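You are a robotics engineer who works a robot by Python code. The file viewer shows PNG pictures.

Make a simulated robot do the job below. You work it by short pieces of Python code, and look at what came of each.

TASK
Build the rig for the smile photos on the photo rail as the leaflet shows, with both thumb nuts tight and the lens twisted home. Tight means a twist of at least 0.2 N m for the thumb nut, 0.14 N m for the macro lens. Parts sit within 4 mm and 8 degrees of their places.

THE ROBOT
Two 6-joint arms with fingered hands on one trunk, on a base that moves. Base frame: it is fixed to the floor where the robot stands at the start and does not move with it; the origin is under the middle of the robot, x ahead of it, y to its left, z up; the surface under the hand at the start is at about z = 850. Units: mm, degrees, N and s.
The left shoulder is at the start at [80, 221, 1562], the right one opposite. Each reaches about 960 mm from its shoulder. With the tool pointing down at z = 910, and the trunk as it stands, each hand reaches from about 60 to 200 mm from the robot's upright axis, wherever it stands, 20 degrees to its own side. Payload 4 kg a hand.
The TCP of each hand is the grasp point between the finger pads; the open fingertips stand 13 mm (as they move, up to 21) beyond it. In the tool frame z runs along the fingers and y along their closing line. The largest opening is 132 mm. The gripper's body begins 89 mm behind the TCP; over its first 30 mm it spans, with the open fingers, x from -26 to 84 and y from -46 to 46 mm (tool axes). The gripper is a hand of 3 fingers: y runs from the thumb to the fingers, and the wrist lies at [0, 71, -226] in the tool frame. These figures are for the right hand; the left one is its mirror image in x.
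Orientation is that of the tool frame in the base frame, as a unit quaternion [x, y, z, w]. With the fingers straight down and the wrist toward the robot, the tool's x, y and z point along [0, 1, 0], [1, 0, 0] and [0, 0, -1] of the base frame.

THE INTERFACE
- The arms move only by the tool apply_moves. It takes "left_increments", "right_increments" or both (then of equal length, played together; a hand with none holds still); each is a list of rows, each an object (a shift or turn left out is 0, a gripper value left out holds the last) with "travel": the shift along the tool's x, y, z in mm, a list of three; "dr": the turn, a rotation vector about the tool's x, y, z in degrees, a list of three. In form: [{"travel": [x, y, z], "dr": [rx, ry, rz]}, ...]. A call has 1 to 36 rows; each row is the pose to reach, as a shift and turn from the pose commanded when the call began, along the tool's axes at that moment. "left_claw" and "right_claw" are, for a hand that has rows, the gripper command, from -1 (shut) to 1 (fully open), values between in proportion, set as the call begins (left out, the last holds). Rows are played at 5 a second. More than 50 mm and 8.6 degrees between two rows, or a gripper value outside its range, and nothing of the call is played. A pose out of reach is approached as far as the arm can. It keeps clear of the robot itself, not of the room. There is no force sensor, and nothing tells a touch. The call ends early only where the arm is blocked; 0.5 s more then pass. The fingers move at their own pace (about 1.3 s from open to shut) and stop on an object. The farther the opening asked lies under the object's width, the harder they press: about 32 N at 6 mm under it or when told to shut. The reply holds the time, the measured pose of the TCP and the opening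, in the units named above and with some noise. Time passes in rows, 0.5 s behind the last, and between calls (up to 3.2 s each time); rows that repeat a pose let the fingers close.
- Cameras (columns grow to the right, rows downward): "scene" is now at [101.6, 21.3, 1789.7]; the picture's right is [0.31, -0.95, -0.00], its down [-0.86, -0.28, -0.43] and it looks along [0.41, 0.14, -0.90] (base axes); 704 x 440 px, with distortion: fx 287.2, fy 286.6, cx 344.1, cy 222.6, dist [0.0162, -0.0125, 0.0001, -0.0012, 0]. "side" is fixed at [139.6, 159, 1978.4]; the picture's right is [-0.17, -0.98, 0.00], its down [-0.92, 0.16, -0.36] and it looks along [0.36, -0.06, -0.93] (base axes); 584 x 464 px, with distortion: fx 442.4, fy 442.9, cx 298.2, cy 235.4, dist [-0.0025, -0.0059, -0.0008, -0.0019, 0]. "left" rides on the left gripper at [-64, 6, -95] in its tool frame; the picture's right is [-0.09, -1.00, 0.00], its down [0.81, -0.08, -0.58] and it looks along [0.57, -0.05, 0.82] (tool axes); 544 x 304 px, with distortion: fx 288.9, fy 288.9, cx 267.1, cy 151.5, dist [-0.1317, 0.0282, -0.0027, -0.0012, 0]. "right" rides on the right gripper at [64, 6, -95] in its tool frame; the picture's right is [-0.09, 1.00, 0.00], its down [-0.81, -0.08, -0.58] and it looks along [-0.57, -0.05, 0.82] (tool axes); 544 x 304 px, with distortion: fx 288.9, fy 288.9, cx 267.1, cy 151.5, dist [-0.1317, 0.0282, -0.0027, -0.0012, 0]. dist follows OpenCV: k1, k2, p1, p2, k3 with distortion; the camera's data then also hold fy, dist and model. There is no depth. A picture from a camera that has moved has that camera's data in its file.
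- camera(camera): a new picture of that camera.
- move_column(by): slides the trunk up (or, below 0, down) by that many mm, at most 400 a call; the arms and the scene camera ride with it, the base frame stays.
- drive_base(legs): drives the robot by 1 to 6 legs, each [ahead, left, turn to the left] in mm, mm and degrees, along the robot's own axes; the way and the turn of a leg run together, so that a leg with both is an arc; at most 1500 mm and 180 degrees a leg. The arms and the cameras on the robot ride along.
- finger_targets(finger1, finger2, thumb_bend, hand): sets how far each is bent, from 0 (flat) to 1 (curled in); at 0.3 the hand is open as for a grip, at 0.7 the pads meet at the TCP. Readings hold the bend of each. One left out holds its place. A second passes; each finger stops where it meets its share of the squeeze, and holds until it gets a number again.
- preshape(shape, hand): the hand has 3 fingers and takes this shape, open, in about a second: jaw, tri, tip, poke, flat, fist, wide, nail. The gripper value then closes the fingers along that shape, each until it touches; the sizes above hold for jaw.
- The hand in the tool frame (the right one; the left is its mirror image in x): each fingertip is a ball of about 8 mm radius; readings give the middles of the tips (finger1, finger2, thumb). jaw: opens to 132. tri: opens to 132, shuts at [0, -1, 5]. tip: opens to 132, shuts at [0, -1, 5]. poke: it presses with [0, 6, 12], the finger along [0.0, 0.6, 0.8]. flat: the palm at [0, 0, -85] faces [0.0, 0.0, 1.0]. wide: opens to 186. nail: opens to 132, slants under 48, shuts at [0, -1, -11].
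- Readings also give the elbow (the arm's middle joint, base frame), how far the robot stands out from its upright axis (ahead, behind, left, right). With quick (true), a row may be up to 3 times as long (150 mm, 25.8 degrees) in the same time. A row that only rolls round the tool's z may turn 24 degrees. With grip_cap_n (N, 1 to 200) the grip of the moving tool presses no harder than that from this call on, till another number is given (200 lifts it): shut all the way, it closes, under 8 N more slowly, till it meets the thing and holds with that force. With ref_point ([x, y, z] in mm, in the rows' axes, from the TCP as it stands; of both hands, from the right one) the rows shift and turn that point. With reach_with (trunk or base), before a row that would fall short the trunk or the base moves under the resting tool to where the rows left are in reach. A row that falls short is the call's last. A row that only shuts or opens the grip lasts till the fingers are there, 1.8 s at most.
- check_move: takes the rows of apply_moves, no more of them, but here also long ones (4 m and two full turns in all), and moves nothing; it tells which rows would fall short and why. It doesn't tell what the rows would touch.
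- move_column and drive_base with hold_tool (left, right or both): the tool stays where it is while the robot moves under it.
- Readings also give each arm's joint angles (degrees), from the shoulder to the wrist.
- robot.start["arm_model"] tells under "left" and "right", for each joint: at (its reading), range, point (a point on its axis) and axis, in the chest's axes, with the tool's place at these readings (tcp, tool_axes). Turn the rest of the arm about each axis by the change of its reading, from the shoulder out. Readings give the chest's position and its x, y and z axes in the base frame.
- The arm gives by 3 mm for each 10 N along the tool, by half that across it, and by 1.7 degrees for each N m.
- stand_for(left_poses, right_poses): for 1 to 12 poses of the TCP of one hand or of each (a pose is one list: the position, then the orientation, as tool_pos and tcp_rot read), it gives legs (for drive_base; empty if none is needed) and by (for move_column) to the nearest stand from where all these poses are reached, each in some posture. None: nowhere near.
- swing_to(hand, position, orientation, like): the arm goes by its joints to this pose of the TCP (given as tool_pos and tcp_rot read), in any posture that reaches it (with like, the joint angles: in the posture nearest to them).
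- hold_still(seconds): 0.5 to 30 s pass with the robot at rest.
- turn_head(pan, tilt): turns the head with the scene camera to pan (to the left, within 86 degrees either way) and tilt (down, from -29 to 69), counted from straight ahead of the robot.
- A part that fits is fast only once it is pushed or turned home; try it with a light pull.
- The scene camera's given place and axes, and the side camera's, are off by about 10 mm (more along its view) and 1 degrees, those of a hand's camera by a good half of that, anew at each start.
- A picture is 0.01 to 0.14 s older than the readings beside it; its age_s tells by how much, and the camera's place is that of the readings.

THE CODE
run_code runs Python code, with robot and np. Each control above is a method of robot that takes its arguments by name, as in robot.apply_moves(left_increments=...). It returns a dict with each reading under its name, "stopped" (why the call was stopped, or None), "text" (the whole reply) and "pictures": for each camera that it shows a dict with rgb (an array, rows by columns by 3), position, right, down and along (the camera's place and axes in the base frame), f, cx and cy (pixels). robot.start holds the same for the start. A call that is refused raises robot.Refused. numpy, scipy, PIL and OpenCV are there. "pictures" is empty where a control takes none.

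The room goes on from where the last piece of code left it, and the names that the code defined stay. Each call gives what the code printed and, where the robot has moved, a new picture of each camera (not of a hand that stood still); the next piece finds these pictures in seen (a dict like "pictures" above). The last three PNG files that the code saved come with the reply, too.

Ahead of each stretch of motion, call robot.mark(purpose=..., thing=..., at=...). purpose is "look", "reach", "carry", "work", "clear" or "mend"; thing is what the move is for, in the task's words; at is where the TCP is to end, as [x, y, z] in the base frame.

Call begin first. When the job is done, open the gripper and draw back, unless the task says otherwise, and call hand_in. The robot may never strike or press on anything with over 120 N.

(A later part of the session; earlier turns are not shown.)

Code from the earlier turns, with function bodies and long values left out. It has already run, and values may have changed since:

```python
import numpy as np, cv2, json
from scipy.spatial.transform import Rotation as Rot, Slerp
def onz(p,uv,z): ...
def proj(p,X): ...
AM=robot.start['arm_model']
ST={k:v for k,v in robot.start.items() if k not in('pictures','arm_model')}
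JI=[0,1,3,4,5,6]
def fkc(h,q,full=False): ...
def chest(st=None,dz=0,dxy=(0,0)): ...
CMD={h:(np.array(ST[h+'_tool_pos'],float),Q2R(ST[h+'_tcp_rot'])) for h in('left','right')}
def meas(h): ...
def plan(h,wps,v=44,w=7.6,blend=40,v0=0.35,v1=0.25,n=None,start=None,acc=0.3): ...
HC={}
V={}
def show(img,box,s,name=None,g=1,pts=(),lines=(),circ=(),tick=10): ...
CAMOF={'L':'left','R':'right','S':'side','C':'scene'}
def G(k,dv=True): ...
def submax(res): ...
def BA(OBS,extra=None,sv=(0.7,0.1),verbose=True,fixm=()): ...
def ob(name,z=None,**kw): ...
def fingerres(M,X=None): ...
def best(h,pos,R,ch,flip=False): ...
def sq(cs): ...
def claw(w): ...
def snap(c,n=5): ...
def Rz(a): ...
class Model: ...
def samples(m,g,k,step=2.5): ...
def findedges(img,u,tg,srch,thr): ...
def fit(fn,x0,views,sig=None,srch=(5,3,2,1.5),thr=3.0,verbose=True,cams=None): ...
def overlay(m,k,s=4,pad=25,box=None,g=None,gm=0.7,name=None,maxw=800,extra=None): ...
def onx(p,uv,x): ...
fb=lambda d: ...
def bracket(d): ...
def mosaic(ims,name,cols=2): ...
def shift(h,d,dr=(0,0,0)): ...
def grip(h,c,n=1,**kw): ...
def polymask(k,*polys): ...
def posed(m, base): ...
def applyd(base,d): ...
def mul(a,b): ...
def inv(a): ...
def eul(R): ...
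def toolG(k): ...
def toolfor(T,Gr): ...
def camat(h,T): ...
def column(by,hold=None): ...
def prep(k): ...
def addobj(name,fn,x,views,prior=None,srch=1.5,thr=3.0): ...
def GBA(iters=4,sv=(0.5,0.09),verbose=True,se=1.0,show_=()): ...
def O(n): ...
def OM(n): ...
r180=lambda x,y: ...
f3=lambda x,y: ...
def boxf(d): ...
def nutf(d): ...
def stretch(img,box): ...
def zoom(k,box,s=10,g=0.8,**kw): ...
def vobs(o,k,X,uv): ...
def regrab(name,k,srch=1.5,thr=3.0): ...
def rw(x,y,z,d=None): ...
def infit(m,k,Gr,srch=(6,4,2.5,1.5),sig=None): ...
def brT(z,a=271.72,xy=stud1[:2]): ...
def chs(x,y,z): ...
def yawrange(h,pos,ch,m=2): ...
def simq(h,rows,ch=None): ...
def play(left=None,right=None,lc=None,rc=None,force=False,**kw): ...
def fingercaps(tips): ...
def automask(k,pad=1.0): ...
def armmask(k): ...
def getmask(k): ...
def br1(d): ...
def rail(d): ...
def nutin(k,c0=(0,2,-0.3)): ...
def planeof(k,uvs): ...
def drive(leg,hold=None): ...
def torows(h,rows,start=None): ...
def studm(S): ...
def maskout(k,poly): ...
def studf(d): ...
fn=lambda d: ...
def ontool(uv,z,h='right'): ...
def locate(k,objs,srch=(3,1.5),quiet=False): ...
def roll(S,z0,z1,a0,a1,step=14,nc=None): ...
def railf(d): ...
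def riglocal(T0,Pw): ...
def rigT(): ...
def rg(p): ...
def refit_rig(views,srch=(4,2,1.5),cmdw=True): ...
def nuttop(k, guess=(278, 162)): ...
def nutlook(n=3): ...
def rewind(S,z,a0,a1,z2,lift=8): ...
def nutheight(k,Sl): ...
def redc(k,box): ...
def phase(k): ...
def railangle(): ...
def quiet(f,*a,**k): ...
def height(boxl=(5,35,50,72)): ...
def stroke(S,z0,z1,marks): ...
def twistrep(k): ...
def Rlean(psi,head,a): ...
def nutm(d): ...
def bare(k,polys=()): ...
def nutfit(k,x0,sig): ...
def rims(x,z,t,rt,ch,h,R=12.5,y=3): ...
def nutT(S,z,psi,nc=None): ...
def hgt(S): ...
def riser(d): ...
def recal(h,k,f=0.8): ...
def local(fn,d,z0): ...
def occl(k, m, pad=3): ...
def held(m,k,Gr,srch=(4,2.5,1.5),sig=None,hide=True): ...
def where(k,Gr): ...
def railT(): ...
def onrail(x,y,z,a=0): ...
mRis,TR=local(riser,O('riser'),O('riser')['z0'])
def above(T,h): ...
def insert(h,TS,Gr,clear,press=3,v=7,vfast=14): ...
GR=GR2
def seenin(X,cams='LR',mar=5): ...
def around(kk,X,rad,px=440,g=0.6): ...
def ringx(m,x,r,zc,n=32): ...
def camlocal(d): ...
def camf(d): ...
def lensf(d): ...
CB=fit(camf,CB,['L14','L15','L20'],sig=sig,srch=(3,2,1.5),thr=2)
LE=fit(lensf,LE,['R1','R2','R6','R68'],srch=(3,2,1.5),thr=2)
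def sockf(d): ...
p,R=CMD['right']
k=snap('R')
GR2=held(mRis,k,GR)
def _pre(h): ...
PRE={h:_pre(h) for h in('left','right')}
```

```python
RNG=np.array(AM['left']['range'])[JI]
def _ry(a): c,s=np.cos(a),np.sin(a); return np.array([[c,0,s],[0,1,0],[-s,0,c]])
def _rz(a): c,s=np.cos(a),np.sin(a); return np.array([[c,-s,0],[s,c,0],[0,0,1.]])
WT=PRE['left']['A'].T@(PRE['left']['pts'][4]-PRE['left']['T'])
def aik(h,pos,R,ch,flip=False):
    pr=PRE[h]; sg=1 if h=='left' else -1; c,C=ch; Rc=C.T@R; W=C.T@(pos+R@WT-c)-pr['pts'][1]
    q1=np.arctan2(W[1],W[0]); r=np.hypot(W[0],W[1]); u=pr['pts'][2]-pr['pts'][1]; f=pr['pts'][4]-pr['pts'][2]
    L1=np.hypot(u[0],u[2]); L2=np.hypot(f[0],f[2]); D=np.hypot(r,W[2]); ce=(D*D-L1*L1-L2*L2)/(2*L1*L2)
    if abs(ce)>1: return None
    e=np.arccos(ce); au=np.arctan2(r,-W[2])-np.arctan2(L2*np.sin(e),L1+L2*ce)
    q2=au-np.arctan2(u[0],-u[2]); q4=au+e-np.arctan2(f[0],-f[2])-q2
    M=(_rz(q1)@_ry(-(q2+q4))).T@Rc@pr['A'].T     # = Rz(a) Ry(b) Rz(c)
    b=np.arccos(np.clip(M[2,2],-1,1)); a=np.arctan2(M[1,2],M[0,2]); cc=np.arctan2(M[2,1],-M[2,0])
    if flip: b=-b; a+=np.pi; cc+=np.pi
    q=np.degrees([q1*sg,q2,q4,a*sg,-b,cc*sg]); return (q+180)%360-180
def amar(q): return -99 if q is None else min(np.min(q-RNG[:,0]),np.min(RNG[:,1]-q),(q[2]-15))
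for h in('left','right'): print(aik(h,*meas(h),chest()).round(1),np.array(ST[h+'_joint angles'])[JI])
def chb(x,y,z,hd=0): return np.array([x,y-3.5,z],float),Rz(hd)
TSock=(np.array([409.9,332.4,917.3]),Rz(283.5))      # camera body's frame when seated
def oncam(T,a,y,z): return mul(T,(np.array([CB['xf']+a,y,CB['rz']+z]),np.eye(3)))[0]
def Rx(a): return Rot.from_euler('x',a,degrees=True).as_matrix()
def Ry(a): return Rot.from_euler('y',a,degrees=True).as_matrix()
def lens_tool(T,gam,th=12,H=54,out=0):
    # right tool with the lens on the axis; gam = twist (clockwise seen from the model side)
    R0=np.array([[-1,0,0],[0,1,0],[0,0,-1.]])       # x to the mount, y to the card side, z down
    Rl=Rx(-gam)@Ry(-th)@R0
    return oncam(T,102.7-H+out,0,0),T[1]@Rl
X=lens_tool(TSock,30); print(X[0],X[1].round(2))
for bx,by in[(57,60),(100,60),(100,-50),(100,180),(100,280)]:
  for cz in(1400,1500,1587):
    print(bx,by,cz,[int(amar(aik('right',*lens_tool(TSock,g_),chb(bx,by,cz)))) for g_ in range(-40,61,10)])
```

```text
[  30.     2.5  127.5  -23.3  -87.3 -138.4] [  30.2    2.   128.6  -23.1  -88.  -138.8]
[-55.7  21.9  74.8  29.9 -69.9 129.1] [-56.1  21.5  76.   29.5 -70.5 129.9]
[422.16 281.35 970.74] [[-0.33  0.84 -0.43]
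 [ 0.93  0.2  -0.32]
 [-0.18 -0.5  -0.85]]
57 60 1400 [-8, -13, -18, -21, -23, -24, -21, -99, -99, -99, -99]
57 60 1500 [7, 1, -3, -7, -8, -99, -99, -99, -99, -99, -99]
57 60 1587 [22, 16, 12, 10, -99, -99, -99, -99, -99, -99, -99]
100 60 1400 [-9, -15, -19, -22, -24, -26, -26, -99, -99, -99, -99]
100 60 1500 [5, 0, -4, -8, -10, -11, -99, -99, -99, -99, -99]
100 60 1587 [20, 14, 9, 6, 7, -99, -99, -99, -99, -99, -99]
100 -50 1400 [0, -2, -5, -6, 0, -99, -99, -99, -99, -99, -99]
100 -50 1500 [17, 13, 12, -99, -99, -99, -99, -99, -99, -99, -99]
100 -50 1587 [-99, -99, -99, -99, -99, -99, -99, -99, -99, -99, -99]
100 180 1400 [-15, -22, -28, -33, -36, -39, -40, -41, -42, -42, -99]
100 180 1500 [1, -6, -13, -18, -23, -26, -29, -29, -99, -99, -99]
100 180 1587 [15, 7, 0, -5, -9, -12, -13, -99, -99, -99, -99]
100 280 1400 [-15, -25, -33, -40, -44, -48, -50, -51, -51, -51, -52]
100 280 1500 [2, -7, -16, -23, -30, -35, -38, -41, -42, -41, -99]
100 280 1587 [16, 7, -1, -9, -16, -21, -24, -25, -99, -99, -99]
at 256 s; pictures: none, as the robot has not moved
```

```python
def lens_tool(T,gam,th=25,H=54,out=0):
    R0=np.array([[1,0,0],[0,-1,0],[0,0,-1.]])       # x to the lens front, y to the near side, z down
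    return oncam(T,102.7-H+out,0,0),T[1]@Rx(-gam)@Ry(-th)@R0
def lens_pick(phi,th=25,H=54,back=0):
    z=np.array([np.cos(np.radians(phi))*np.cos(np.radians(th)),np.sin(np.radians(phi))*np.cos(np.radians(th)),-np.sin(np.radians(th))]); y=np.array([-np.sin(np.radians(phi)),np.cos(np.radians(phi)),0]); x=np.cross(y,z)
    return np.array([LE['x'],LE['y'],850.8+H])-back*z,np.c_[x,y,z]
TCam0=(np.array([CB['x'],CB['y'],850.8]),Rz(CB['a']))
def cam_tool(T,s,beta=0,x=-19.5,z=66):
    # left tool across the body's width; s=+1: fingers on the card side; beta leans the wrist back
    R0=np.array([[-s,0,0],[0,s,0],[0,0,-1.]])
    return mul(T,(np.array([x,-8.3,z]),Ry(-beta)@R0))
def side_tool(T,s,pitch=15):
    # left tool on the battery block from the near side; s=+1 fingers in front
    z=np.array([0,np.cos(np.radians(pitch)),-np.sin(np.radians(pitch))]); y=np.array([s,0,0.]); return mul(T,(np.array([-19.5,-54,34.]),np.c_[np.cross(y,z),y,z]))
print(lens_tool(TSock,0)[1].round(2), lens_pick(75)[1].round(2))
f=lambda h,X,ch:'%4d'%max(amar(aik(h,*X,ch)),-99)
for bx,by in[(57,60),(57,-40),(57,-120),(100,-40),(57,160)]:
  for cz in(1400,1480,1587):
    ch=chb(bx,by,cz)
    print('%4d %4d %d'%(bx,by,cz),'Rtw',''.join(f('right',lens_tool(TSock,g_),ch) for g_ in range(-20,101,20)),'|Rpick',''.join(f('right',lens_pick(p_),ch) for p_ in(65,80)),
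      '|L+',''.join(f('left',X,ch) for X in(cam_tool(TCam0,1),cam_tool(TSock,1),cam_tool(TSock,1,70))),'|L-',''.join(f('left',X,ch) for X in(cam_tool(TCam0,-1,-8),cam_tool(TSock,-1,-8),cam_tool(TSock,-1,50))),'|side',''.join(f('left',side_tool(TSock,s_),ch) for s_ in(1,-1)))
```

```text
[[ 0.21 -0.97  0.1 ]
 [-0.88 -0.23 -0.41]
 [ 0.42  0.   -0.91]] [[-0.11 -0.97  0.23]
 [-0.41  0.26  0.88]
 [-0.91  0.   -0.42]]
  57   60 1400 Rtw   24  17  11  10 -99 -99 -99 |Rpick   -7   4 |L+  -13 -53 -49 |L-   31  -7  -2 |side    0  -3
  57   60 1480 Rtw   29  25  22 -99 -99 -99 -99 |Rpick   12  23 |L+   -2 -39 -41 |L-   42  -4   9 |side    3   0
  57   60 1587 Rtw   30  28 -99 -99 -99 -99 -99 |Rpick  -99 -99 |L+   16 -21 -24 |L-   55   0  24 |side   10   7
  57  -40 1400 Rtw   27  25 -99 -99 -99 -99 -99 |Rpick    2  -3 |L+   -2 -47 -54 |L-   31   5   0 |side   14  -3
  57  -40 1480 Rtw   17  -1 -99 -99 -99 -99 -99 |Rpick    5  16 |L+   10 -35 -42 |L-   42  12  12 |side   -4   0
  57  -40 1587 Rtw  -99 -99 -99 -99 -99 -99 -99 |Rpick  -99 -99 |L+  -99 -18 -14 |L-   33  15  26 |side  -10   6
  57 -120 1400 Rtw  -99 -99 -99 -99 -99 -99 -99 |Rpick   14  -6 |L+  -99 -41 -51 |L-   34  12   4 |side   -7  -4
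  57 -120 1480 Rtw  -99 -99 -99 -99 -99 -99 -99 |Rpick   -1  12 |L+  -99 -30 -34 |L-   37  21  14 |side   22   0
  57 -120 1587 Rtw  -99 -99 -99 -99 -99 -99 -99 |Rpick  -99 -99 |L+  -99 -14 -99 |L-  -99  30  23 |side   29   6
 100  -40 1400 Rtw   23  20  15 -99 -99 -99 -99 |Rpick    2  -5 |L+   -4 -46 -58 |L-   28   0   3 |side   -4 -16
 100  -40 1480 Rtw   23  16 -99 -99 -99 -99 -99 |Rpick    2  12 |L+    6 -35 -44 |L-   38  11  11 |side   -4 -11
 100  -40 1587 Rtw  -99 -99 -99 -99 -99 -99 -99 |Rpick   23 -99 |L+  -99 -18 -21 |L-   42  23  20 |side   -4  -2
  57  160 1400 Rtw   24  14   5  -1  -3 -99 -99 |Rpick    1  14 |L+  -22 -49 -38 |L-   33   2  -7 |side  -17   0
  57  160 1480 Rtw   30  23  15  10   8 -99 -99 |Rpick   22 -99 |L+  -11 -36 -33 |L-   43  12   3 |side  -12   0
  57  160 1587 Rtw   35  36  27  18 -99 -99 -99 |Rpick  -99 -99 |L+    5 -19 -20 |L-   52  29  19 |side   -3   0
at 256 s; pictures: none, as the robot has not moved
```

```python
def toolat(kk,h):
    st=V[kk]['st']; return np.array(st[h+'_tool_pos']),Rot.from_quat(st[h+'_tcp_rot']).as_matrix()
cand=[]
for kk in V:
    if not kk[-1].isdigit() or 'st' not in V[kk]: continue
    for h in('left','right'):
        if CAMOF[kk[0]]==h: continue
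        T=toolat(kk,h); X=T[0]+T[1]@HC[h][0]; g=G(kk); uv=proj(g,X[None])[0]; H,W_=g['rgb'].shape[:2]; d=X-g['position']
        if 10<uv[0]<W_-10 and 10<uv[1]<H-10 and d@g['along']>0: cand.append((np.linalg.norm(d)/g['f'],kk,h,(T[1].T@d/np.linalg.norm(d)).round(2)))
cand.sort(key=lambda a:a[0]); 
sel=[]
for c_ in cand:
    if all(c_[2]!=s_[2] or np.linalg.norm(c_[3]-s_[3])>0.2 for s_ in sel): sel.append(c_)
for s_ in sel: print(s_)
ims=[]
for _,kk,h,_ in sel[:12]:
    T=toolat(kk,h); sg=1 if h=='right' else -1
    m=Model().box((sg*29,0),110,92,-119,-89,occ=False).moved(*T); X=T[0]+T[1]@HC[h][0]; g=G(kk); uv=proj(g,X[None])[0]; r_=int(110*g['f']/np.linalg.norm(X-g['position']))
    H,W_=g['rgb'].shape[:2]; box=(max(0,int(uv[0]-r_)),max(0,int(uv[1]-r_)),min(W_,int(uv[0]+r_)),min(H,int(uv[1]+r_)))
    ims.append(show(V[kk]['rgb'],box,440/(2*r_),g=0.7,lines=[(proj(g,a[None])[0],proj(g,b[None])[0]) for a,b in m.seg],pts=[uv],tick=0))
mosaic(ims,'a.png',4)
```

```text
(np.float64(2.067329967402948), 'S9', 'left', array([ 0.11, -0.54,  0.84]))
(np.float64(2.1370703342358937), 'S12', 'left', array([-0.03, -0.36,  0.93]))
(np.float64(2.281445996396062), 'S7', 'right', array([-0.1 , -0.53,  0.84]))
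(np.float64(2.33866223741819), 'S11', 'right', array([ 0.14, -0.49,  0.86]))
(np.float64(2.3557881804429086), 'S12', 'right', array([ 0.34, -0.11,  0.93]))
(np.float64(2.365169459093182), 'C25', 'right', array([ 0.13, -0.66,  0.74]))
(np.float64(2.380088281972945), 'S6', 'left', array([0.1 , 0.42, 0.9 ]))
(np.float64(2.422095523131591), 'S10', 'right', array([ 0.2 , -0.28,  0.94]))
(np.float64(2.458542642334276), 'C5', 'right', array([-0.28, -0.62,  0.73]))
(np.float64(2.4899218540765533), 'S5', 'left', array([ 0.36, -0.3 ,  0.88]))
(np.float64(2.814651481294985), 'C24', 'left', array([ 0.14, -0.74,  0.66]))
(np.float64(2.969272333196484), 'C36', 'right', array([-0.21,  0.13,  0.97]))
(np.float64(2.9797561635074583), 'C35', 'right', array([-0.17, -0.2 ,  0.96]))
(np.float64(3.0248001819787054), 'C30', 'right', array([0.03, 0.31, 0.95]))
(np.float64(3.058466739297259), 'C5', 'left', array([ 0.44, -0.53,  0.73]))
(np.float64(3.0815187990108464), 'C39', 'right', array([0.29, 0.22, 0.93]))
(np.float64(3.1061423374998505), 'C8', 'left', array([0.41, 0.39, 0.82]))
(np.float64(3.1685232672822754), 'C9', 'right', array([-0.33, -0.43,  0.84]))
(np.float64(3.249413598339929), 'C43', 'right', array([0.7 , 0.1 , 0.71]))
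at 256 s; pictures: a.png
```

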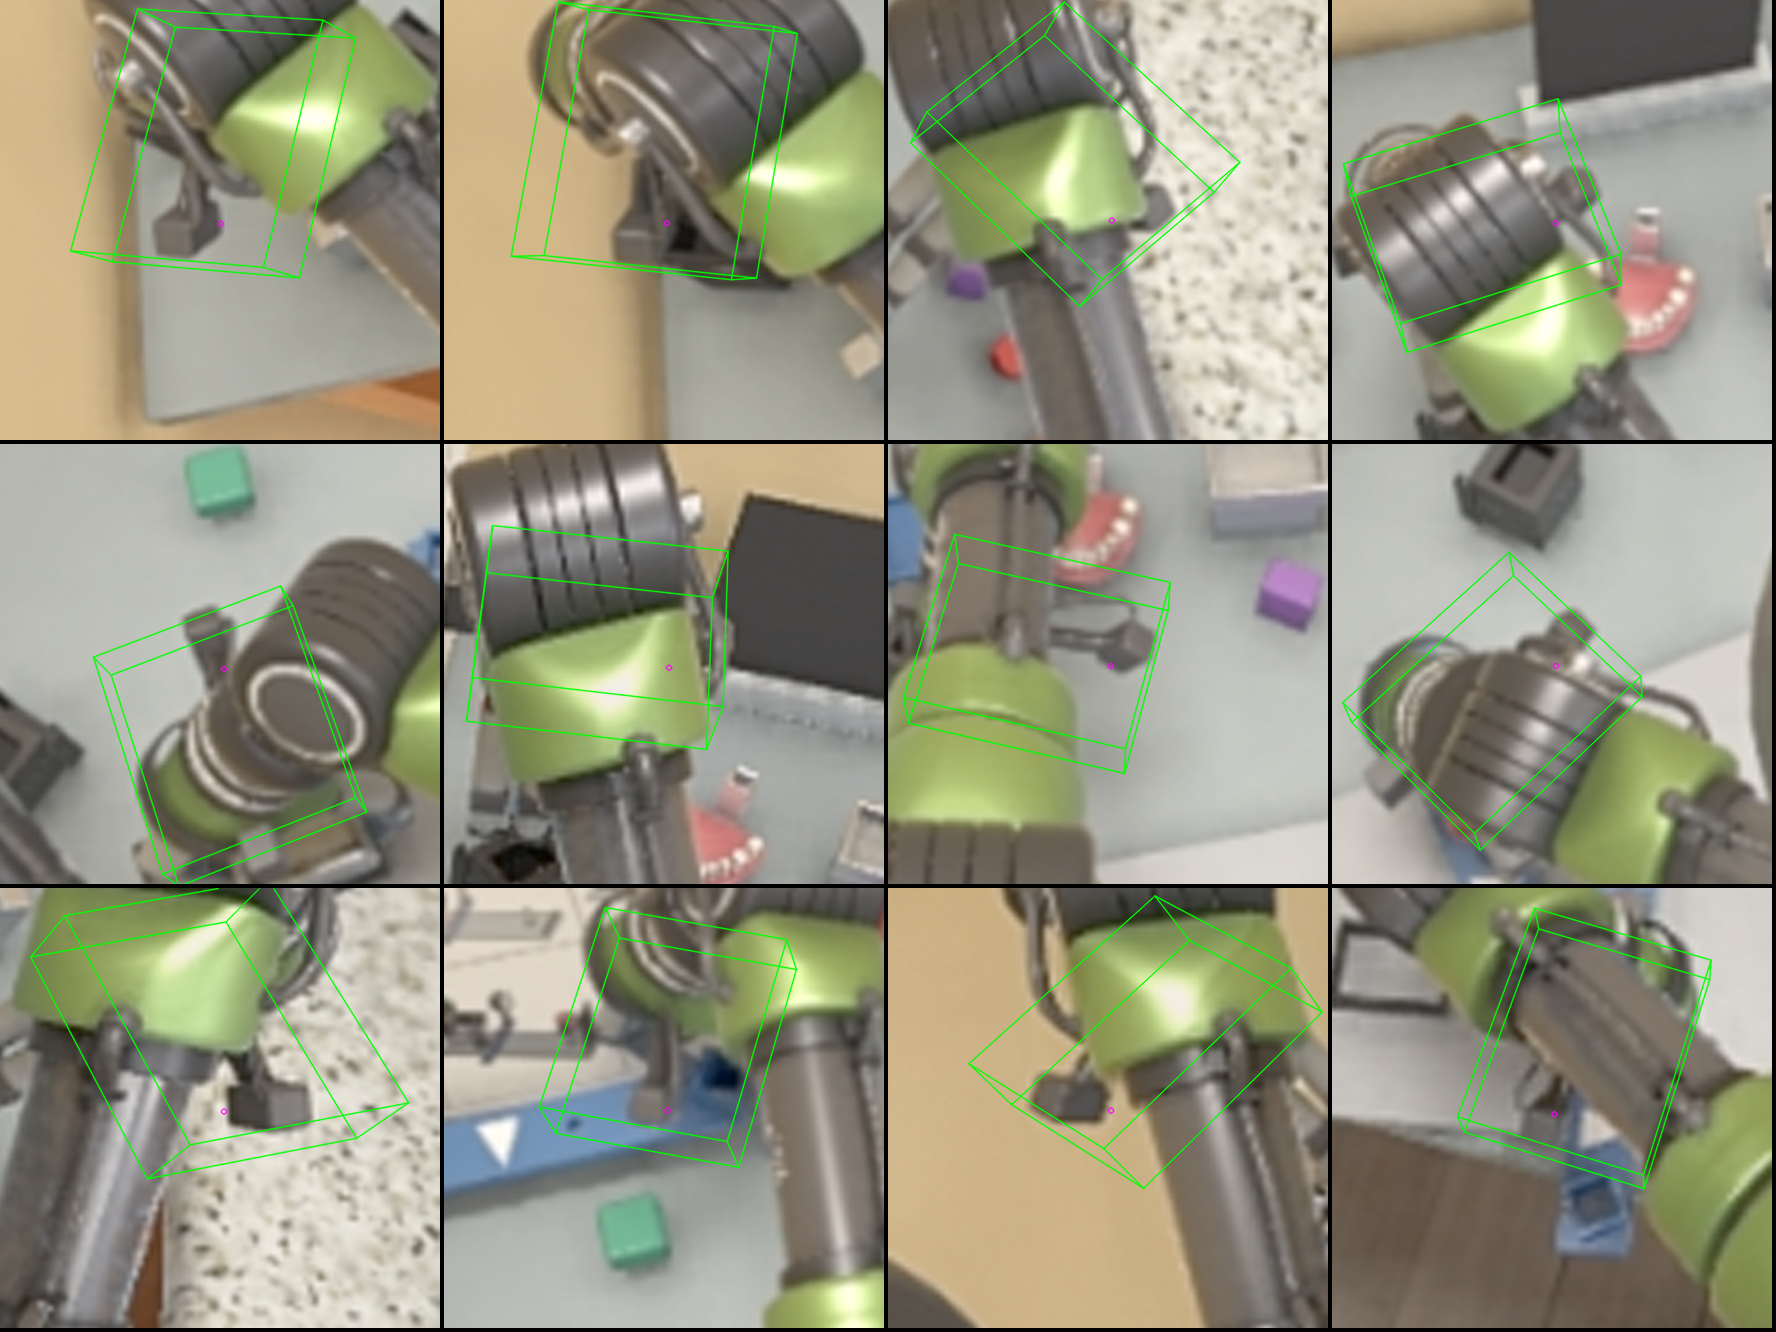

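```python
TH,HH=24,48
def lens_tool(T,gam,th=TH,H=HH,out=0):
    R0=np.array([[1,0,0],[0,-1,0],[0,0,-1.]]); R=T[1]@Rx(-gam)@Ry(-th)@R0
    return oncam(T,102.7-H+out,0,0)-3*R[:,2],R
def pq(h,X,ch,flip=False):
    q=aik(h,*X,ch,flip); return 'none' if q is None else '%s m%d'%(q.round().astype(int).tolist(),amar(q))
for st_ in[(57,60,1480),(57,60,1440),(100,160,1480),(100,160,1440),(100,220,1587),(100,160,1587)]:
    ch=chb(*st_); print(st_)
    for phi in(55,65,75,85): print('   pick',phi,pq('right',lens_pick(phi,TH,HH,3),ch))
    for g_ in(-20,0,30,50,70): print('   tw',g_,pq('right',lens_tool(TSock,g_),ch))
    print('   L',pq('left',cam_tool(TCam0,-1,-5),ch),pq('left',cam_tool(TSock,-1,-5),ch),pq('left',cam_tool(TSock,-1,50),ch))
```

```text
(57, 60, 1480)
   pick 55 [22, 10, 65, 80, -33, 164] m8
   pick 65 [24, 16, 56, 82, -44, 157] m15
   pick 75 [25, 25, 43, 83, -54, 149] m23
   pick 85 none
   tw -20 [-75, 21, 75, -63, -85, -124] m30
   tw 0 [-69, 28, 71, -45, -89, -137] m25
   tw 30 [-60, 43, 46, -22, -93, -148] m21
   tw 50 none
   tw 70 none
   L [46, 11, 89, 32, -75, 118] m40 [10, -26, 136, -6, -70, -179] m-6 [55, -17, 116, 60, -89, 163] m9
(57, 60, 1440)
   pick 55 [22, 8, 75, 69, -35, 177] m-4
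   pick 65 [24, 14, 67, 74, -46, 168] m3
   pick 75 [25, 21, 56, 77, -55, 161] m11
   pick 85 [26, 30, 42, 78, -64, 152] m20
   tw -20 [-75, 22, 81, -63, -88, -130] m27
   tw 0 [-69, 28, 76, -45, -94, -141] m21
   tw 30 [-60, 42, 54, -22, -100, -151] m14
   tw 50 none
   tw 70 none
   L [46, 12, 95, 31, -80, 122] m34 [10, -24, 141, -6, -78, -179] m-7 [55, -16, 122, 60, -92, 169] m3
(100, 160, 1480)
   pick 55 [37, 12, 62, 80, -46, 159] m13
   pick 65 [38, 19, 51, 81, -56, 152] m19
   pick 75 [38, 29, 35, 81, -65, 144] m19
   pick 85 none
   tw -20 [-77, 4, 98, -63, -89, -128] m25
   tw 0 [-69, 10, 96, -45, -95, -142] m19
   tw 30 [-59, 22, 81, -23, -106, -155] m8
   tw 50 [-53, 31, 62, -10, -110, -159] m5
   tw 70 [-50, 48, 23, 1, -103, -164] m7
   L [40, -4, 107, 29, -74, 125] m40 [-22, -32, 139, -26, -76, -147] m7 [47, -34, 127, 59, -79, 161] m10
(100, 160, 1440)
   pick 55 [37, 10, 72, 73, -48, 169] m2
   pick 65 [38, 16, 63, 75, -58, 162] m9
   pick 75 [38, 24, 51, 76, -67, 155] m16
   pick 85 [37, 35, 33, 77, -74, 146] m18
   tw -20 [-77, 5, 103, -64, -92, -134] m22
   tw 0 [-69, 12, 101, -46, -100, -147] m15
   tw 30 [-59, 23, 86, -23, -112, -157] m3
   tw 50 [-53, 31, 69, -10, -116, -161] m-1
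   tw 70 [-50, 42, 41, 1, -115, -164] m0
   L [40, -3, 113, 28, -80, 129] m34 [-22, -30, 145, -26, -83, -151] m1 [47, -34, 133, 58, -83, 167] m4
(100, 220, 1587)
   pick 55 none
   pick 65 none
   pick 75 none
   pick 85 none
   tw -20 [-75, -4, 89, -65, -80, -114] m32
   tw 0 [-66, 1, 90, -45, -82, -133] m33
   tw 30 [-55, 13, 75, -22, -91, -153] m19
   tw 50 [-49, 25, 53, -10, -95, -161] m11
   tw 70 none
   L [31, -9, 93, 29, -54, 124] m48 [-38, -28, 119, -35, -70, -124] m27 [29, -36, 109, 65, -54, 152] m20
(100, 160, 1587)
   pick 55 none
   pick 65 none
   pick 75 none
   pick 85 none
   tw -20 [-77, 5, 78, -65, -81, -112] m30
   tw 0 [-69, 10, 79, -46, -83, -130] m32
   tw 30 [-59, 22, 62, -22, -89, -148] m24
   tw 50 [-53, 38, 30, -9, -86, -155] m15
   tw 70 none
   L [40, -4, 88, 33, -59, 115] m56 [-22, -33, 122, -30, -60, -138] m25 [47, -30, 107, 63, -71, 146] m25
at 256 s; pictures: none, as the robot has not moved
```

```python
def qs(h,X,ch,flip=False):
    q=aik(h,*X,ch,flip); return '   none' if q is None else '%3d/%3d'%(amar(q),q[2])
for bx in(57,80,100):
  for by in(-100,-60,-30,0):
    for cz in(1480,1530,1580):
        ch=chb(bx,by,cz)
        print(bx,by,cz,'Lpick',qs('left',cam_tool(TCam0,-1,-4),ch),'Lplace',qs('left',cam_tool(TSock,-1,-4),ch),qs('left',above(cam_tool(TSock,-1,-4),60),ch),'Rpick',[qs('right',lens_pick(p_,TH,HH,3),ch,True) for p_ in(65,75)])
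print()
for bx in(80,100):
  for by in(160,200,240,280):
    for cz in(1530,1580):
        ch=chb(bx,by,cz); print(bx,by,cz,'Lsteady',qs('left',cam_tool(TSock,-1,50),ch),[qs('right',lens_tool(TSock,g_),ch) for g_ in(-15,20,40,50,60,70)])
```

```text
57 -100 1480 Lpick  39/ 54 Lplace  20/126  13/133 Rpick [' 50/ 65', ' 42/ 57']
57 -100 1530 Lpick  25/ 40 Lplace  26/119  19/127 Rpick [' 34/ 49', ' 23/ 38']
57 -100 1580 Lpick    none Lplace  29/111  25/120 Rpick ['   none', '   none']
57 -60 1480 Lpick  40/ 65 Lplace  17/129   9/137 Rpick [' 49/ 64', ' 40/ 55']
57 -60 1530 Lpick  39/ 54 Lplace  19/122  15/131 Rpick [' 33/ 48', ' 20/ 35']
57 -60 1580 Lpick  23/ 38 Lplace  22/114  19/124 Rpick ['   none', '   none']
57 -30 1480 Lpick  39/ 72 Lplace  12/131   7/139 Rpick [' 48/ 63', ' 38/ 53']
57 -30 1530 Lpick  46/ 62 Lplace  14/124  12/133 Rpick [' 31/ 46', ' 16/ 31']
57 -30 1580 Lpick  34/ 49 Lplace  16/116  13/126 Rpick ['   none', '   none']
57 0 1480 Lpick  39/ 78 Lplace   6/133   5/141 Rpick [' 46/ 61', ' 36/ 51']
57 0 1530 Lpick  46/ 69 Lplace   7/126   6/135 Rpick [' 28/ 43', '  9/ 24']
57 0 1580 Lpick  42/ 57 Lplace   8/118   7/127 Rpick ['   none', '   none']
80 -100 1480 Lpick  40/ 58 Lplace  18/128  11/135 Rpick [' 55/ 70', ' 48/ 63']
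80 -100 1530 Lpick  31/ 46 Lplace  25/121  17/129 Rpick [' 41/ 56', ' 32/ 47']
80 -100 1580 Lpick   5/ 20 Lplace  32/113  24/122 Rpick [' 17/ 32', '   none']
80 -60 1480 Lpick  38/ 69 Lplace  15/131   7/139 Rpick [' 54/ 69', ' 47/ 62']
80 -60 1530 Lpick  43/ 58 Lplace  22/124  13/133 Rpick [' 40/ 55', ' 29/ 44']
80 -60 1580 Lpick  29/ 44 Lplace  26/116  20/126 Rpick [' 15/ 30', '   none']
80 -30 1480 Lpick  37/ 75 Lplace  12/134   4/142 Rpick [' 53/ 68', ' 45/ 60']
80 -30 1530 Lpick  44/ 66 Lplace  17/126  11/135 Rpick [' 38/ 53', ' 27/ 42']
80 -30 1580 Lpick  39/ 54 Lplace  20/118  17/128 Rpick [' 11/ 26', '   none']
80 0 1480 Lpick  37/ 81 Lplace   9/136   2/144 Rpick [' 51/ 66', ' 42/ 57']
80 0 1530 Lpick  44/ 72 Lplace  10/128   9/137 Rpick [' 36/ 51', ' 23/ 38']
80 0 1580 Lpick  46/ 61 Lplace  12/120  10/130 Rpick ['  3/ 18', '   none']
100 -100 1480 Lpick  38/ 61 Lplace  16/130   9/137 Rpick [' 59/ 74', ' 53/ 68']
100 -100 1530 Lpick  35/ 50 Lplace  24/122  15/131 Rpick [' 45/ 60', ' 38/ 53']
100 -100 1580 Lpick  16/ 31 Lplace  32/114  22/124 Rpick [' 26/ 41', ' 10/ 25']
100 -60 1480 Lpick  36/ 72 Lplace  13/133   5/141 Rpick [' 58/ 73', ' 51/ 66']
100 -60 1530 Lpick  43/ 62 Lplace  20/126  11/135 Rpick [' 44/ 59', ' 36/ 51']
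100 -60 1580 Lpick  34/ 49 Lplace  28/118  19/127 Rpick [' 24/ 39', '  2/ 17']
100 -30 1480 Lpick  35/ 78 Lplace  11/135   2/144 Rpick [' 57/ 72', ' 49/ 64']
100 -30 1530 Lpick  42/ 69 Lplace  18/128   9/137 Rpick [' 43/ 58', ' 33/ 48']
100 -30 1580 Lpick  42/ 57 Lplace  24/120  17/129 Rpick [' 21/ 36', '   none']
100 0 1480 Lpick  35/ 84 Lplace   9/137   0/146 Rpick [' 55/ 70', ' 47/ 62']
100 0 1530 Lpick  42/ 75 Lplace  14/130   7/139 Rpick [' 41/ 56', ' 30/ 45']
100 0 1580 Lpick  49/ 64 Lplace  16/121  13/131 Rpick [' 17/ 32', '   none']

80 160 1530 Lsteady  14/116 [' 31/ 88', ' 20/ 78', ' 15/ 60', ' 13/ 46', '   none', '   none']
80 160 1580 Lsteady  21/107 [' 34/ 79', ' 27/ 69', ' 18/ 47', '  8/ 23', '   none', '   none']
80 200 1530 Lsteady  10/118 [' 32/ 95', ' 19/ 86', ' 12/ 69', '  9/ 58', '  7/ 41', '   none']
80 200 1580 Lsteady  18/109 [' 36/ 86', ' 23/ 77', ' 15/ 59', ' 11/ 44', '   none', '   none']
80 240 1530 Lsteady   3/119 [' 33/101', ' 16/ 92', '  8/ 77', '  6/ 67', '  3/ 53', '  1/ 33']
80 240 1580 Lsteady  11/110 [' 38/ 92', ' 20/ 84', ' 11/ 68', '  8/ 55', '  5/ 36', '   none']
80 280 1530 Lsteady  -5/120 [' 36/107', ' 13/ 98', '  5/ 84', '  2/ 74', '  0/ 62', ' -2/ 47']
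80 280 1580 Lsteady   0/110 [' 40/ 98', ' 17/ 90', '  7/ 75', '  4/ 64', '  1/ 49', '  0/ 19']
100 160 1530 Lsteady  17/117 [' 28/ 90', ' 19/ 80', ' 14/ 64', ' 14/ 51', ' 11/ 30', '   none']
100 160 1580 Lsteady  24/108 [' 32/ 80', ' 26/ 71', ' 19/ 52', ' 16/ 34', '   none', '   none']
100 200 1530 Lsteady  14/119 [' 29/ 96', ' 18/ 88', ' 12/ 73', ' 10/ 62', '  8/ 47', '  1/ 16']
100 200 1580 Lsteady  21/110 [' 33/ 87', ' 25/ 79', ' 16/ 63', ' 12/ 49', '  9/ 25', '   none']
100 240 1530 Lsteady   7/120 [' 31/102', ' 18/ 95', ' 10/ 80', '  7/ 70', '  5/ 58', '  2/ 41']
100 240 1580 Lsteady  15/111 [' 35/ 94', ' 22/ 86', ' 12/ 71', '  9/ 59', '  6/ 43', '   none']
100 280 1530 Lsteady  -7/121 [' 33/108', ' 14/100', '  6/ 87', '  3/ 78', '  1/ 66', '  0/ 52']
100 280 1580 Lsteady   3/111 [' 37/ 99', ' 18/ 92', '  9/ 78', '  5/ 68', '  2/ 54', '  0/ 33']
at 256 s; pictures: none, as the robot has not moved
```

```python
last=None
for kk in V:
    if 'st' in V[kk] and kk[-1].isdigit():
        b=np.round(np.array(V[kk]['st']['robot x, y, heading'])/5)*5
        if last is None or np.abs(b-last).max()>6: print(kk,V[kk]['st']['robot x, y, heading'],V[kk]['st']['stands out'],V[kk]['st']['chest position']); last=b
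ims=[]
for kk,box in(('L15',(380,0,460,200)),('L20',(340,0,420,200)),('L14',(440,0,544,200))):
    g=G(kk); ln=[]
    for yy,col in((680,(255,0,0)),(690,(0,255,0)),(700,(0,0,255)),(710,(255,0,255))):
        P_=proj(g,np.array([[xx,yy,850.8] for xx in np.linspace(430,760,12)])); ln+=[(a,b,col) for a,b in zip(P_[:-1],P_[1:])]
    ims.append(show(V[kk]['rgb'],box,4.5,lines=ln))
g=G('S12'); ln=[]
for yy,col in((680,(255,0,0)),(700,(0,0,255))):
    P_=proj(g,np.array([[xx,yy,850.8] for xx in np.linspace(340,940,12)])); ln+=[(a,b,col) for a,b in zip(P_[:-1],P_[1:])]
ims.append(show(V['S12']['rgb'],(40,180,140,400),4,lines=ln))
mosaic(ims,'a.png',4)
mosaic([show(V['R73']['rgb'],(0,100,544,304),3,g=0.7),show(V['R40']['rgb'],(0,0,544,304),3,g=0.7)],'b.png',1)
```

```text
L5 [-0.7, -1.1, 0.1] [732.0, 290.0, 367.0, 309.0] [4.5, 0.0, 1431.4]
L15 [100.2, 89.4, -0.1] [534.0, 290.0, 548.0, 306.0] [105.1, 92.0, 1583.4]
R40 [57.0, 59.7, -0.1] [772.0, 290.0, 539.0, 317.0] [59.4, 59.1, 1583.8]
at 256 s; pictures: a.png, b.png
```

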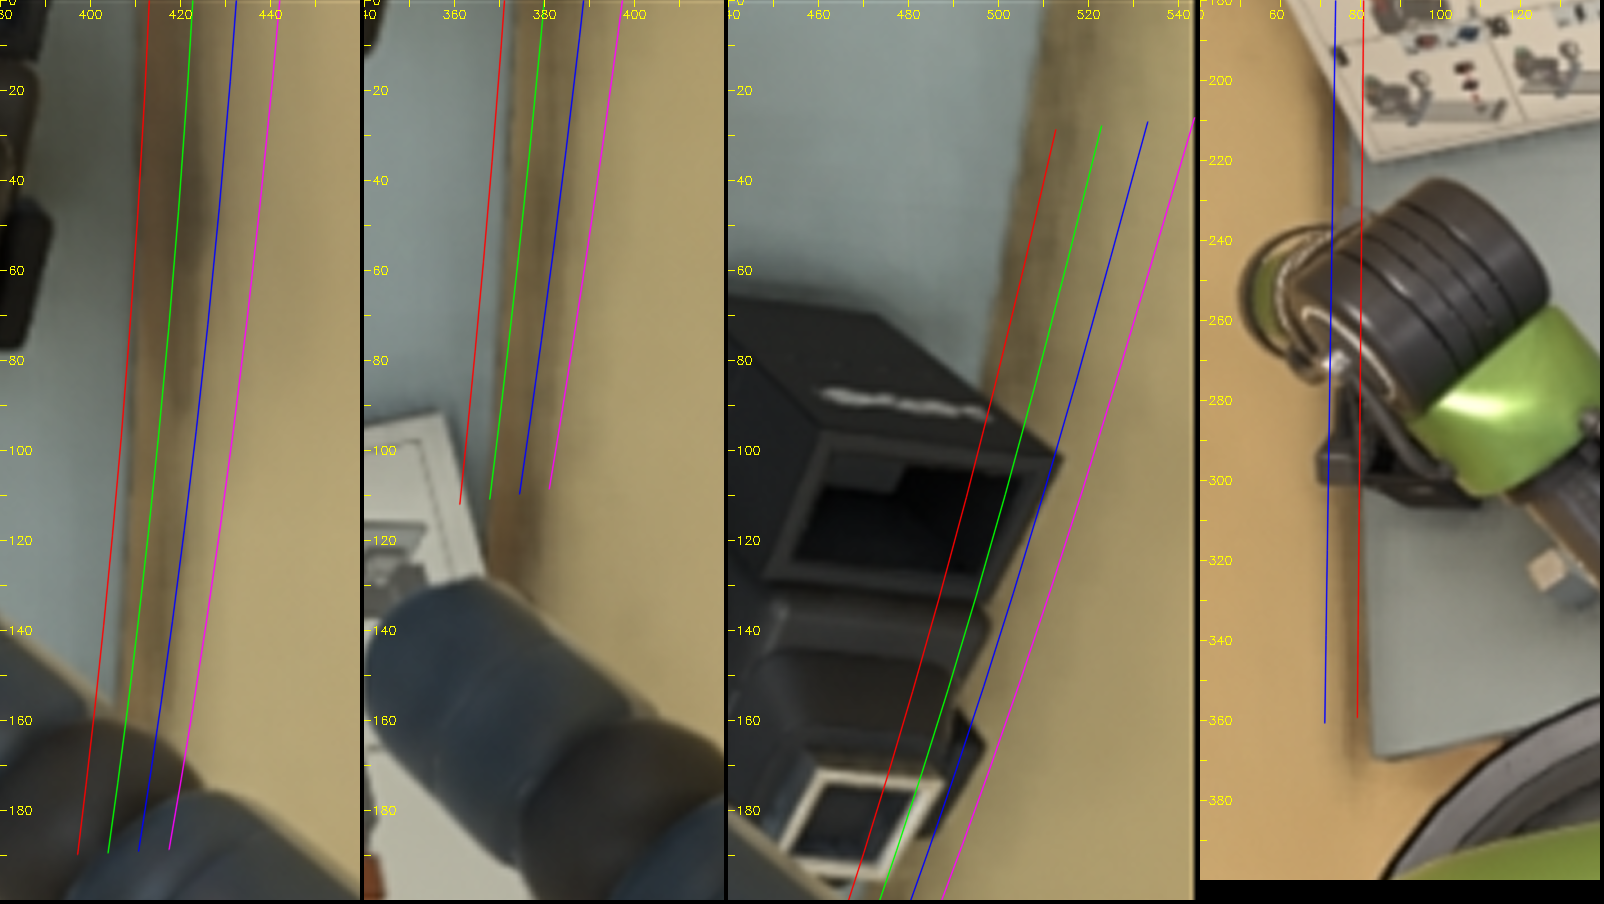

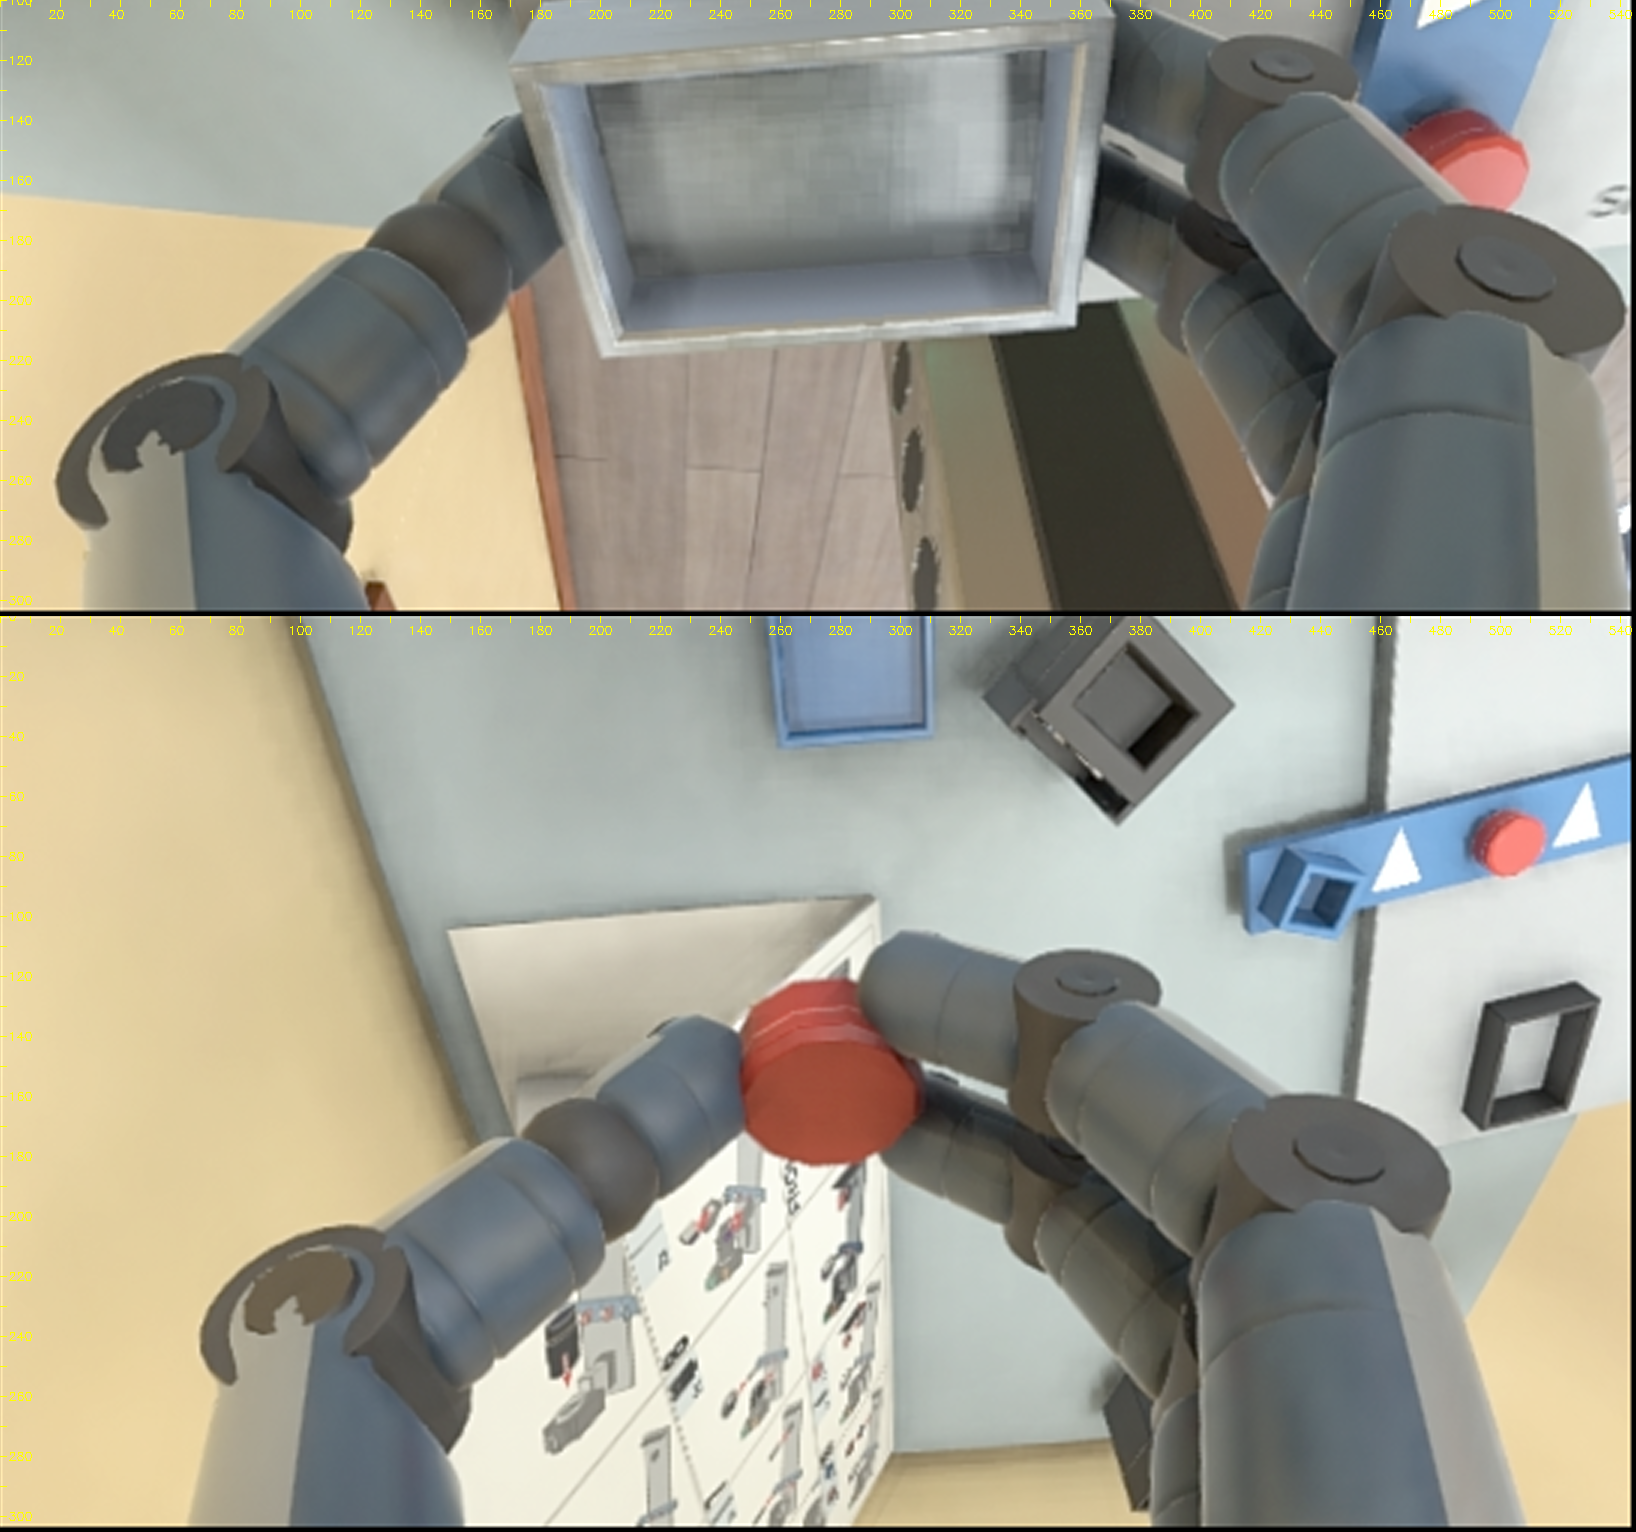

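```python
g=G('R73')
print('R73 skirting floor edge',[onz(g,np.array([u_],float),0).round() for u_ in([176,196],[192,303])])
g=G('C44')
mosaic([zoom('C44',(200,260,300,400),6)],'a.png',1)
for kk,pts_ in(('L15',[(410,10),(409,80),(406,155)]),('L14',[(509,5),(497,80)]),('L20',[(373,5),(369,100)])):
    print(kk,[onz(G(kk),np.array([u_],float),850.8).round(1) for u_ in pts_])
for b_ in(-4,-8,-12):
    for st_ in[(90,-40,1545),(90,-60,1545),(90,-60,1560)]:
        ch=chb(*st_); print(b_,st_,pq('left',cam_tool(TCam0,-1,b_),ch),pq('left',cam_tool(TSock,-1,b_),ch),pq('left',above(cam_tool(TSock,-1,b_),45),ch),pq('right',lens_pick(70,TH,HH,3),ch,True))
```

```text
R73 skirting floor edge [array([[-536.,  641.,   -0.]]), array([[-1607.,   587.,     0.]])]
L15 [array([[509.8, 677.3, 850.8]]), array([[588.2, 680.9, 850.8]]), array([[696.5, 686.5, 850.8]])]
L14 [array([[407.5, 671.2, 850.8]]), array([[483.2, 676. , 850.8]])]
L20 [array([[603.7, 682.5, 850.8]]), array([[739.4, 689.7, 850.8]])]
-4 (90, -40, 1545) [57, 22, 62, 39, -69, 100] m45 [40, -25, 125, 16, -62, 149] m22 [40, -24, 132, 15, -69, 152] m15 [14, 14, 46, -83, 39, -41] m31
-4 (90, -60, 1545) [58, 25, 57, 39, -68, 98] m42 [44, -23, 123, 18, -64, 146] m23 [44, -22, 130, 17, -71, 148] m16 [11, 13, 47, -81, 37, -41] m32
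-4 (90, -60, 1560) [58, 26, 53, 40, -66, 96] m38 [44, -23, 121, 18, -61, 145] m26 [44, -23, 128, 17, -69, 147] m19 [11, 16, 40, -76, 38, -48] m25
-8 (90, -40, 1545) [56, 19, 66, 38, -66, 99] m48 [36, -26, 125, 10, -59, 152] m19 [36, -26, 132, 9, -67, 154] m15 [14, 14, 46, -83, 39, -41] m31
-8 (90, -60, 1545) [57, 22, 61, 38, -66, 97] m46 [40, -24, 124, 13, -60, 148] m23 [40, -23, 131, 12, -68, 150] m16 [11, 13, 47, -81, 37, -41] m32
-8 (90, -60, 1560) [57, 23, 58, 39, -64, 95] m42 [40, -24, 121, 13, -58, 147] m24 [40, -24, 128, 12, -65, 149] m18 [11, 16, 40, -76, 38, -48] m25
-12 (90, -40, 1545) [55, 17, 69, 37, -64, 98] m51 [32, -27, 125, 4, -56, 156] m15 [32, -27, 132, 4, -64, 157] m14 [14, 14, 46, -83, 39, -41] m31
-12 (90, -60, 1545) [57, 20, 65, 38, -63, 96] m49 [37, -25, 124, 7, -57, 151] m21 [37, -25, 131, 7, -65, 152] m16 [11, 13, 47, -81, 37, -41] m32
-12 (90, -60, 1560) [57, 20, 61, 38, -61, 94] m46 [37, -26, 121, 7, -55, 151] m21 [37, -25, 129, 7, -62, 152] m18 [11, 16, 40, -76, 38, -48] m25
at 256 s; pictures: a.png
```

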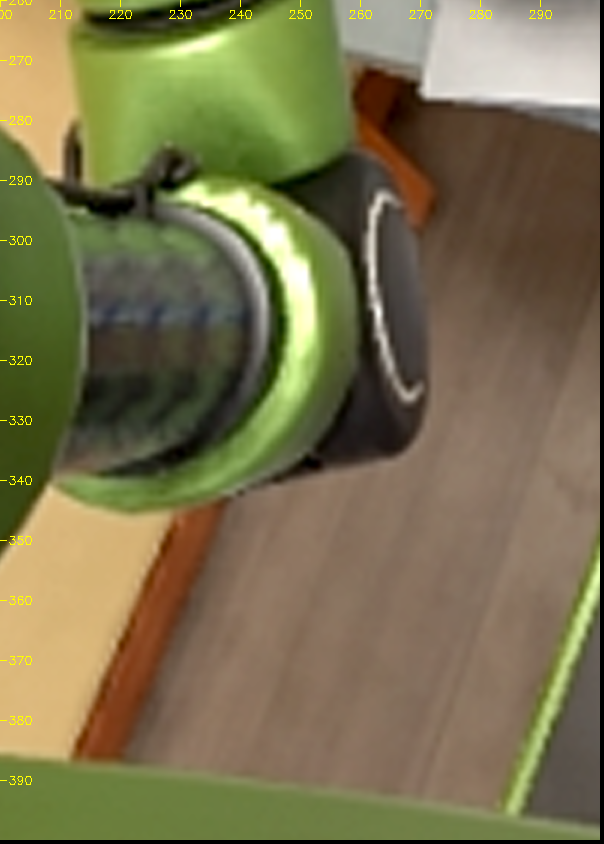

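```python
g=G('C44')
for z_ in(200,300): print(z_,[onz(g,np.array([u_],float),z_)[0].round() for u_ in([287,392],[305,340],[325,327],[385,348],[403,372],[397,418])])
print('left leg',onz(g,np.array([[271,297.]]),0))
def floorgrid(kk,z=0):
    g=G(kk); ln=[]
    for xx in range(200,601,100):
        P_=proj(g,np.array([[xx,yy,z] for yy in np.linspace(-500,700,25)])); ln+=[(a,b,(0,255,255)) for a,b in zip(P_[:-1],P_[1:])]
    for yy in range(-400,701,100):
        P_=proj(g,np.array([[xx,yy,z] for xx in np.linspace(200,600,9)])); ln+=[(a,b,(255,0,255) if yy else (255,0,0)) for a,b in zip(P_[:-1],P_[1:])]
    return ln
mosaic([show(V[kk]['rgb'],(200,200,600,440),2.2,g=0.7,lines=floorgrid(kk),tick=50) for kk in('C0','C5','C8','C25')],'a.png',2)
```

```text
200 [array([-30., 291., 200.]), array([197., 296., 200.]), array([284., 225., 200.]), array([286., -81., 200.]), array([ 214., -186.,  200.]), array([  32., -202.,  200.])]
300 [array([-17., 277., 300.]), array([195., 282., 300.]), array([275., 215., 300.]), array([277., -70., 300.]), array([ 210., -168.,  300.]), array([  41., -184.,  300.])]
left leg [[356.26 601.32   0.  ]]
at 256 s; pictures: a.png
```

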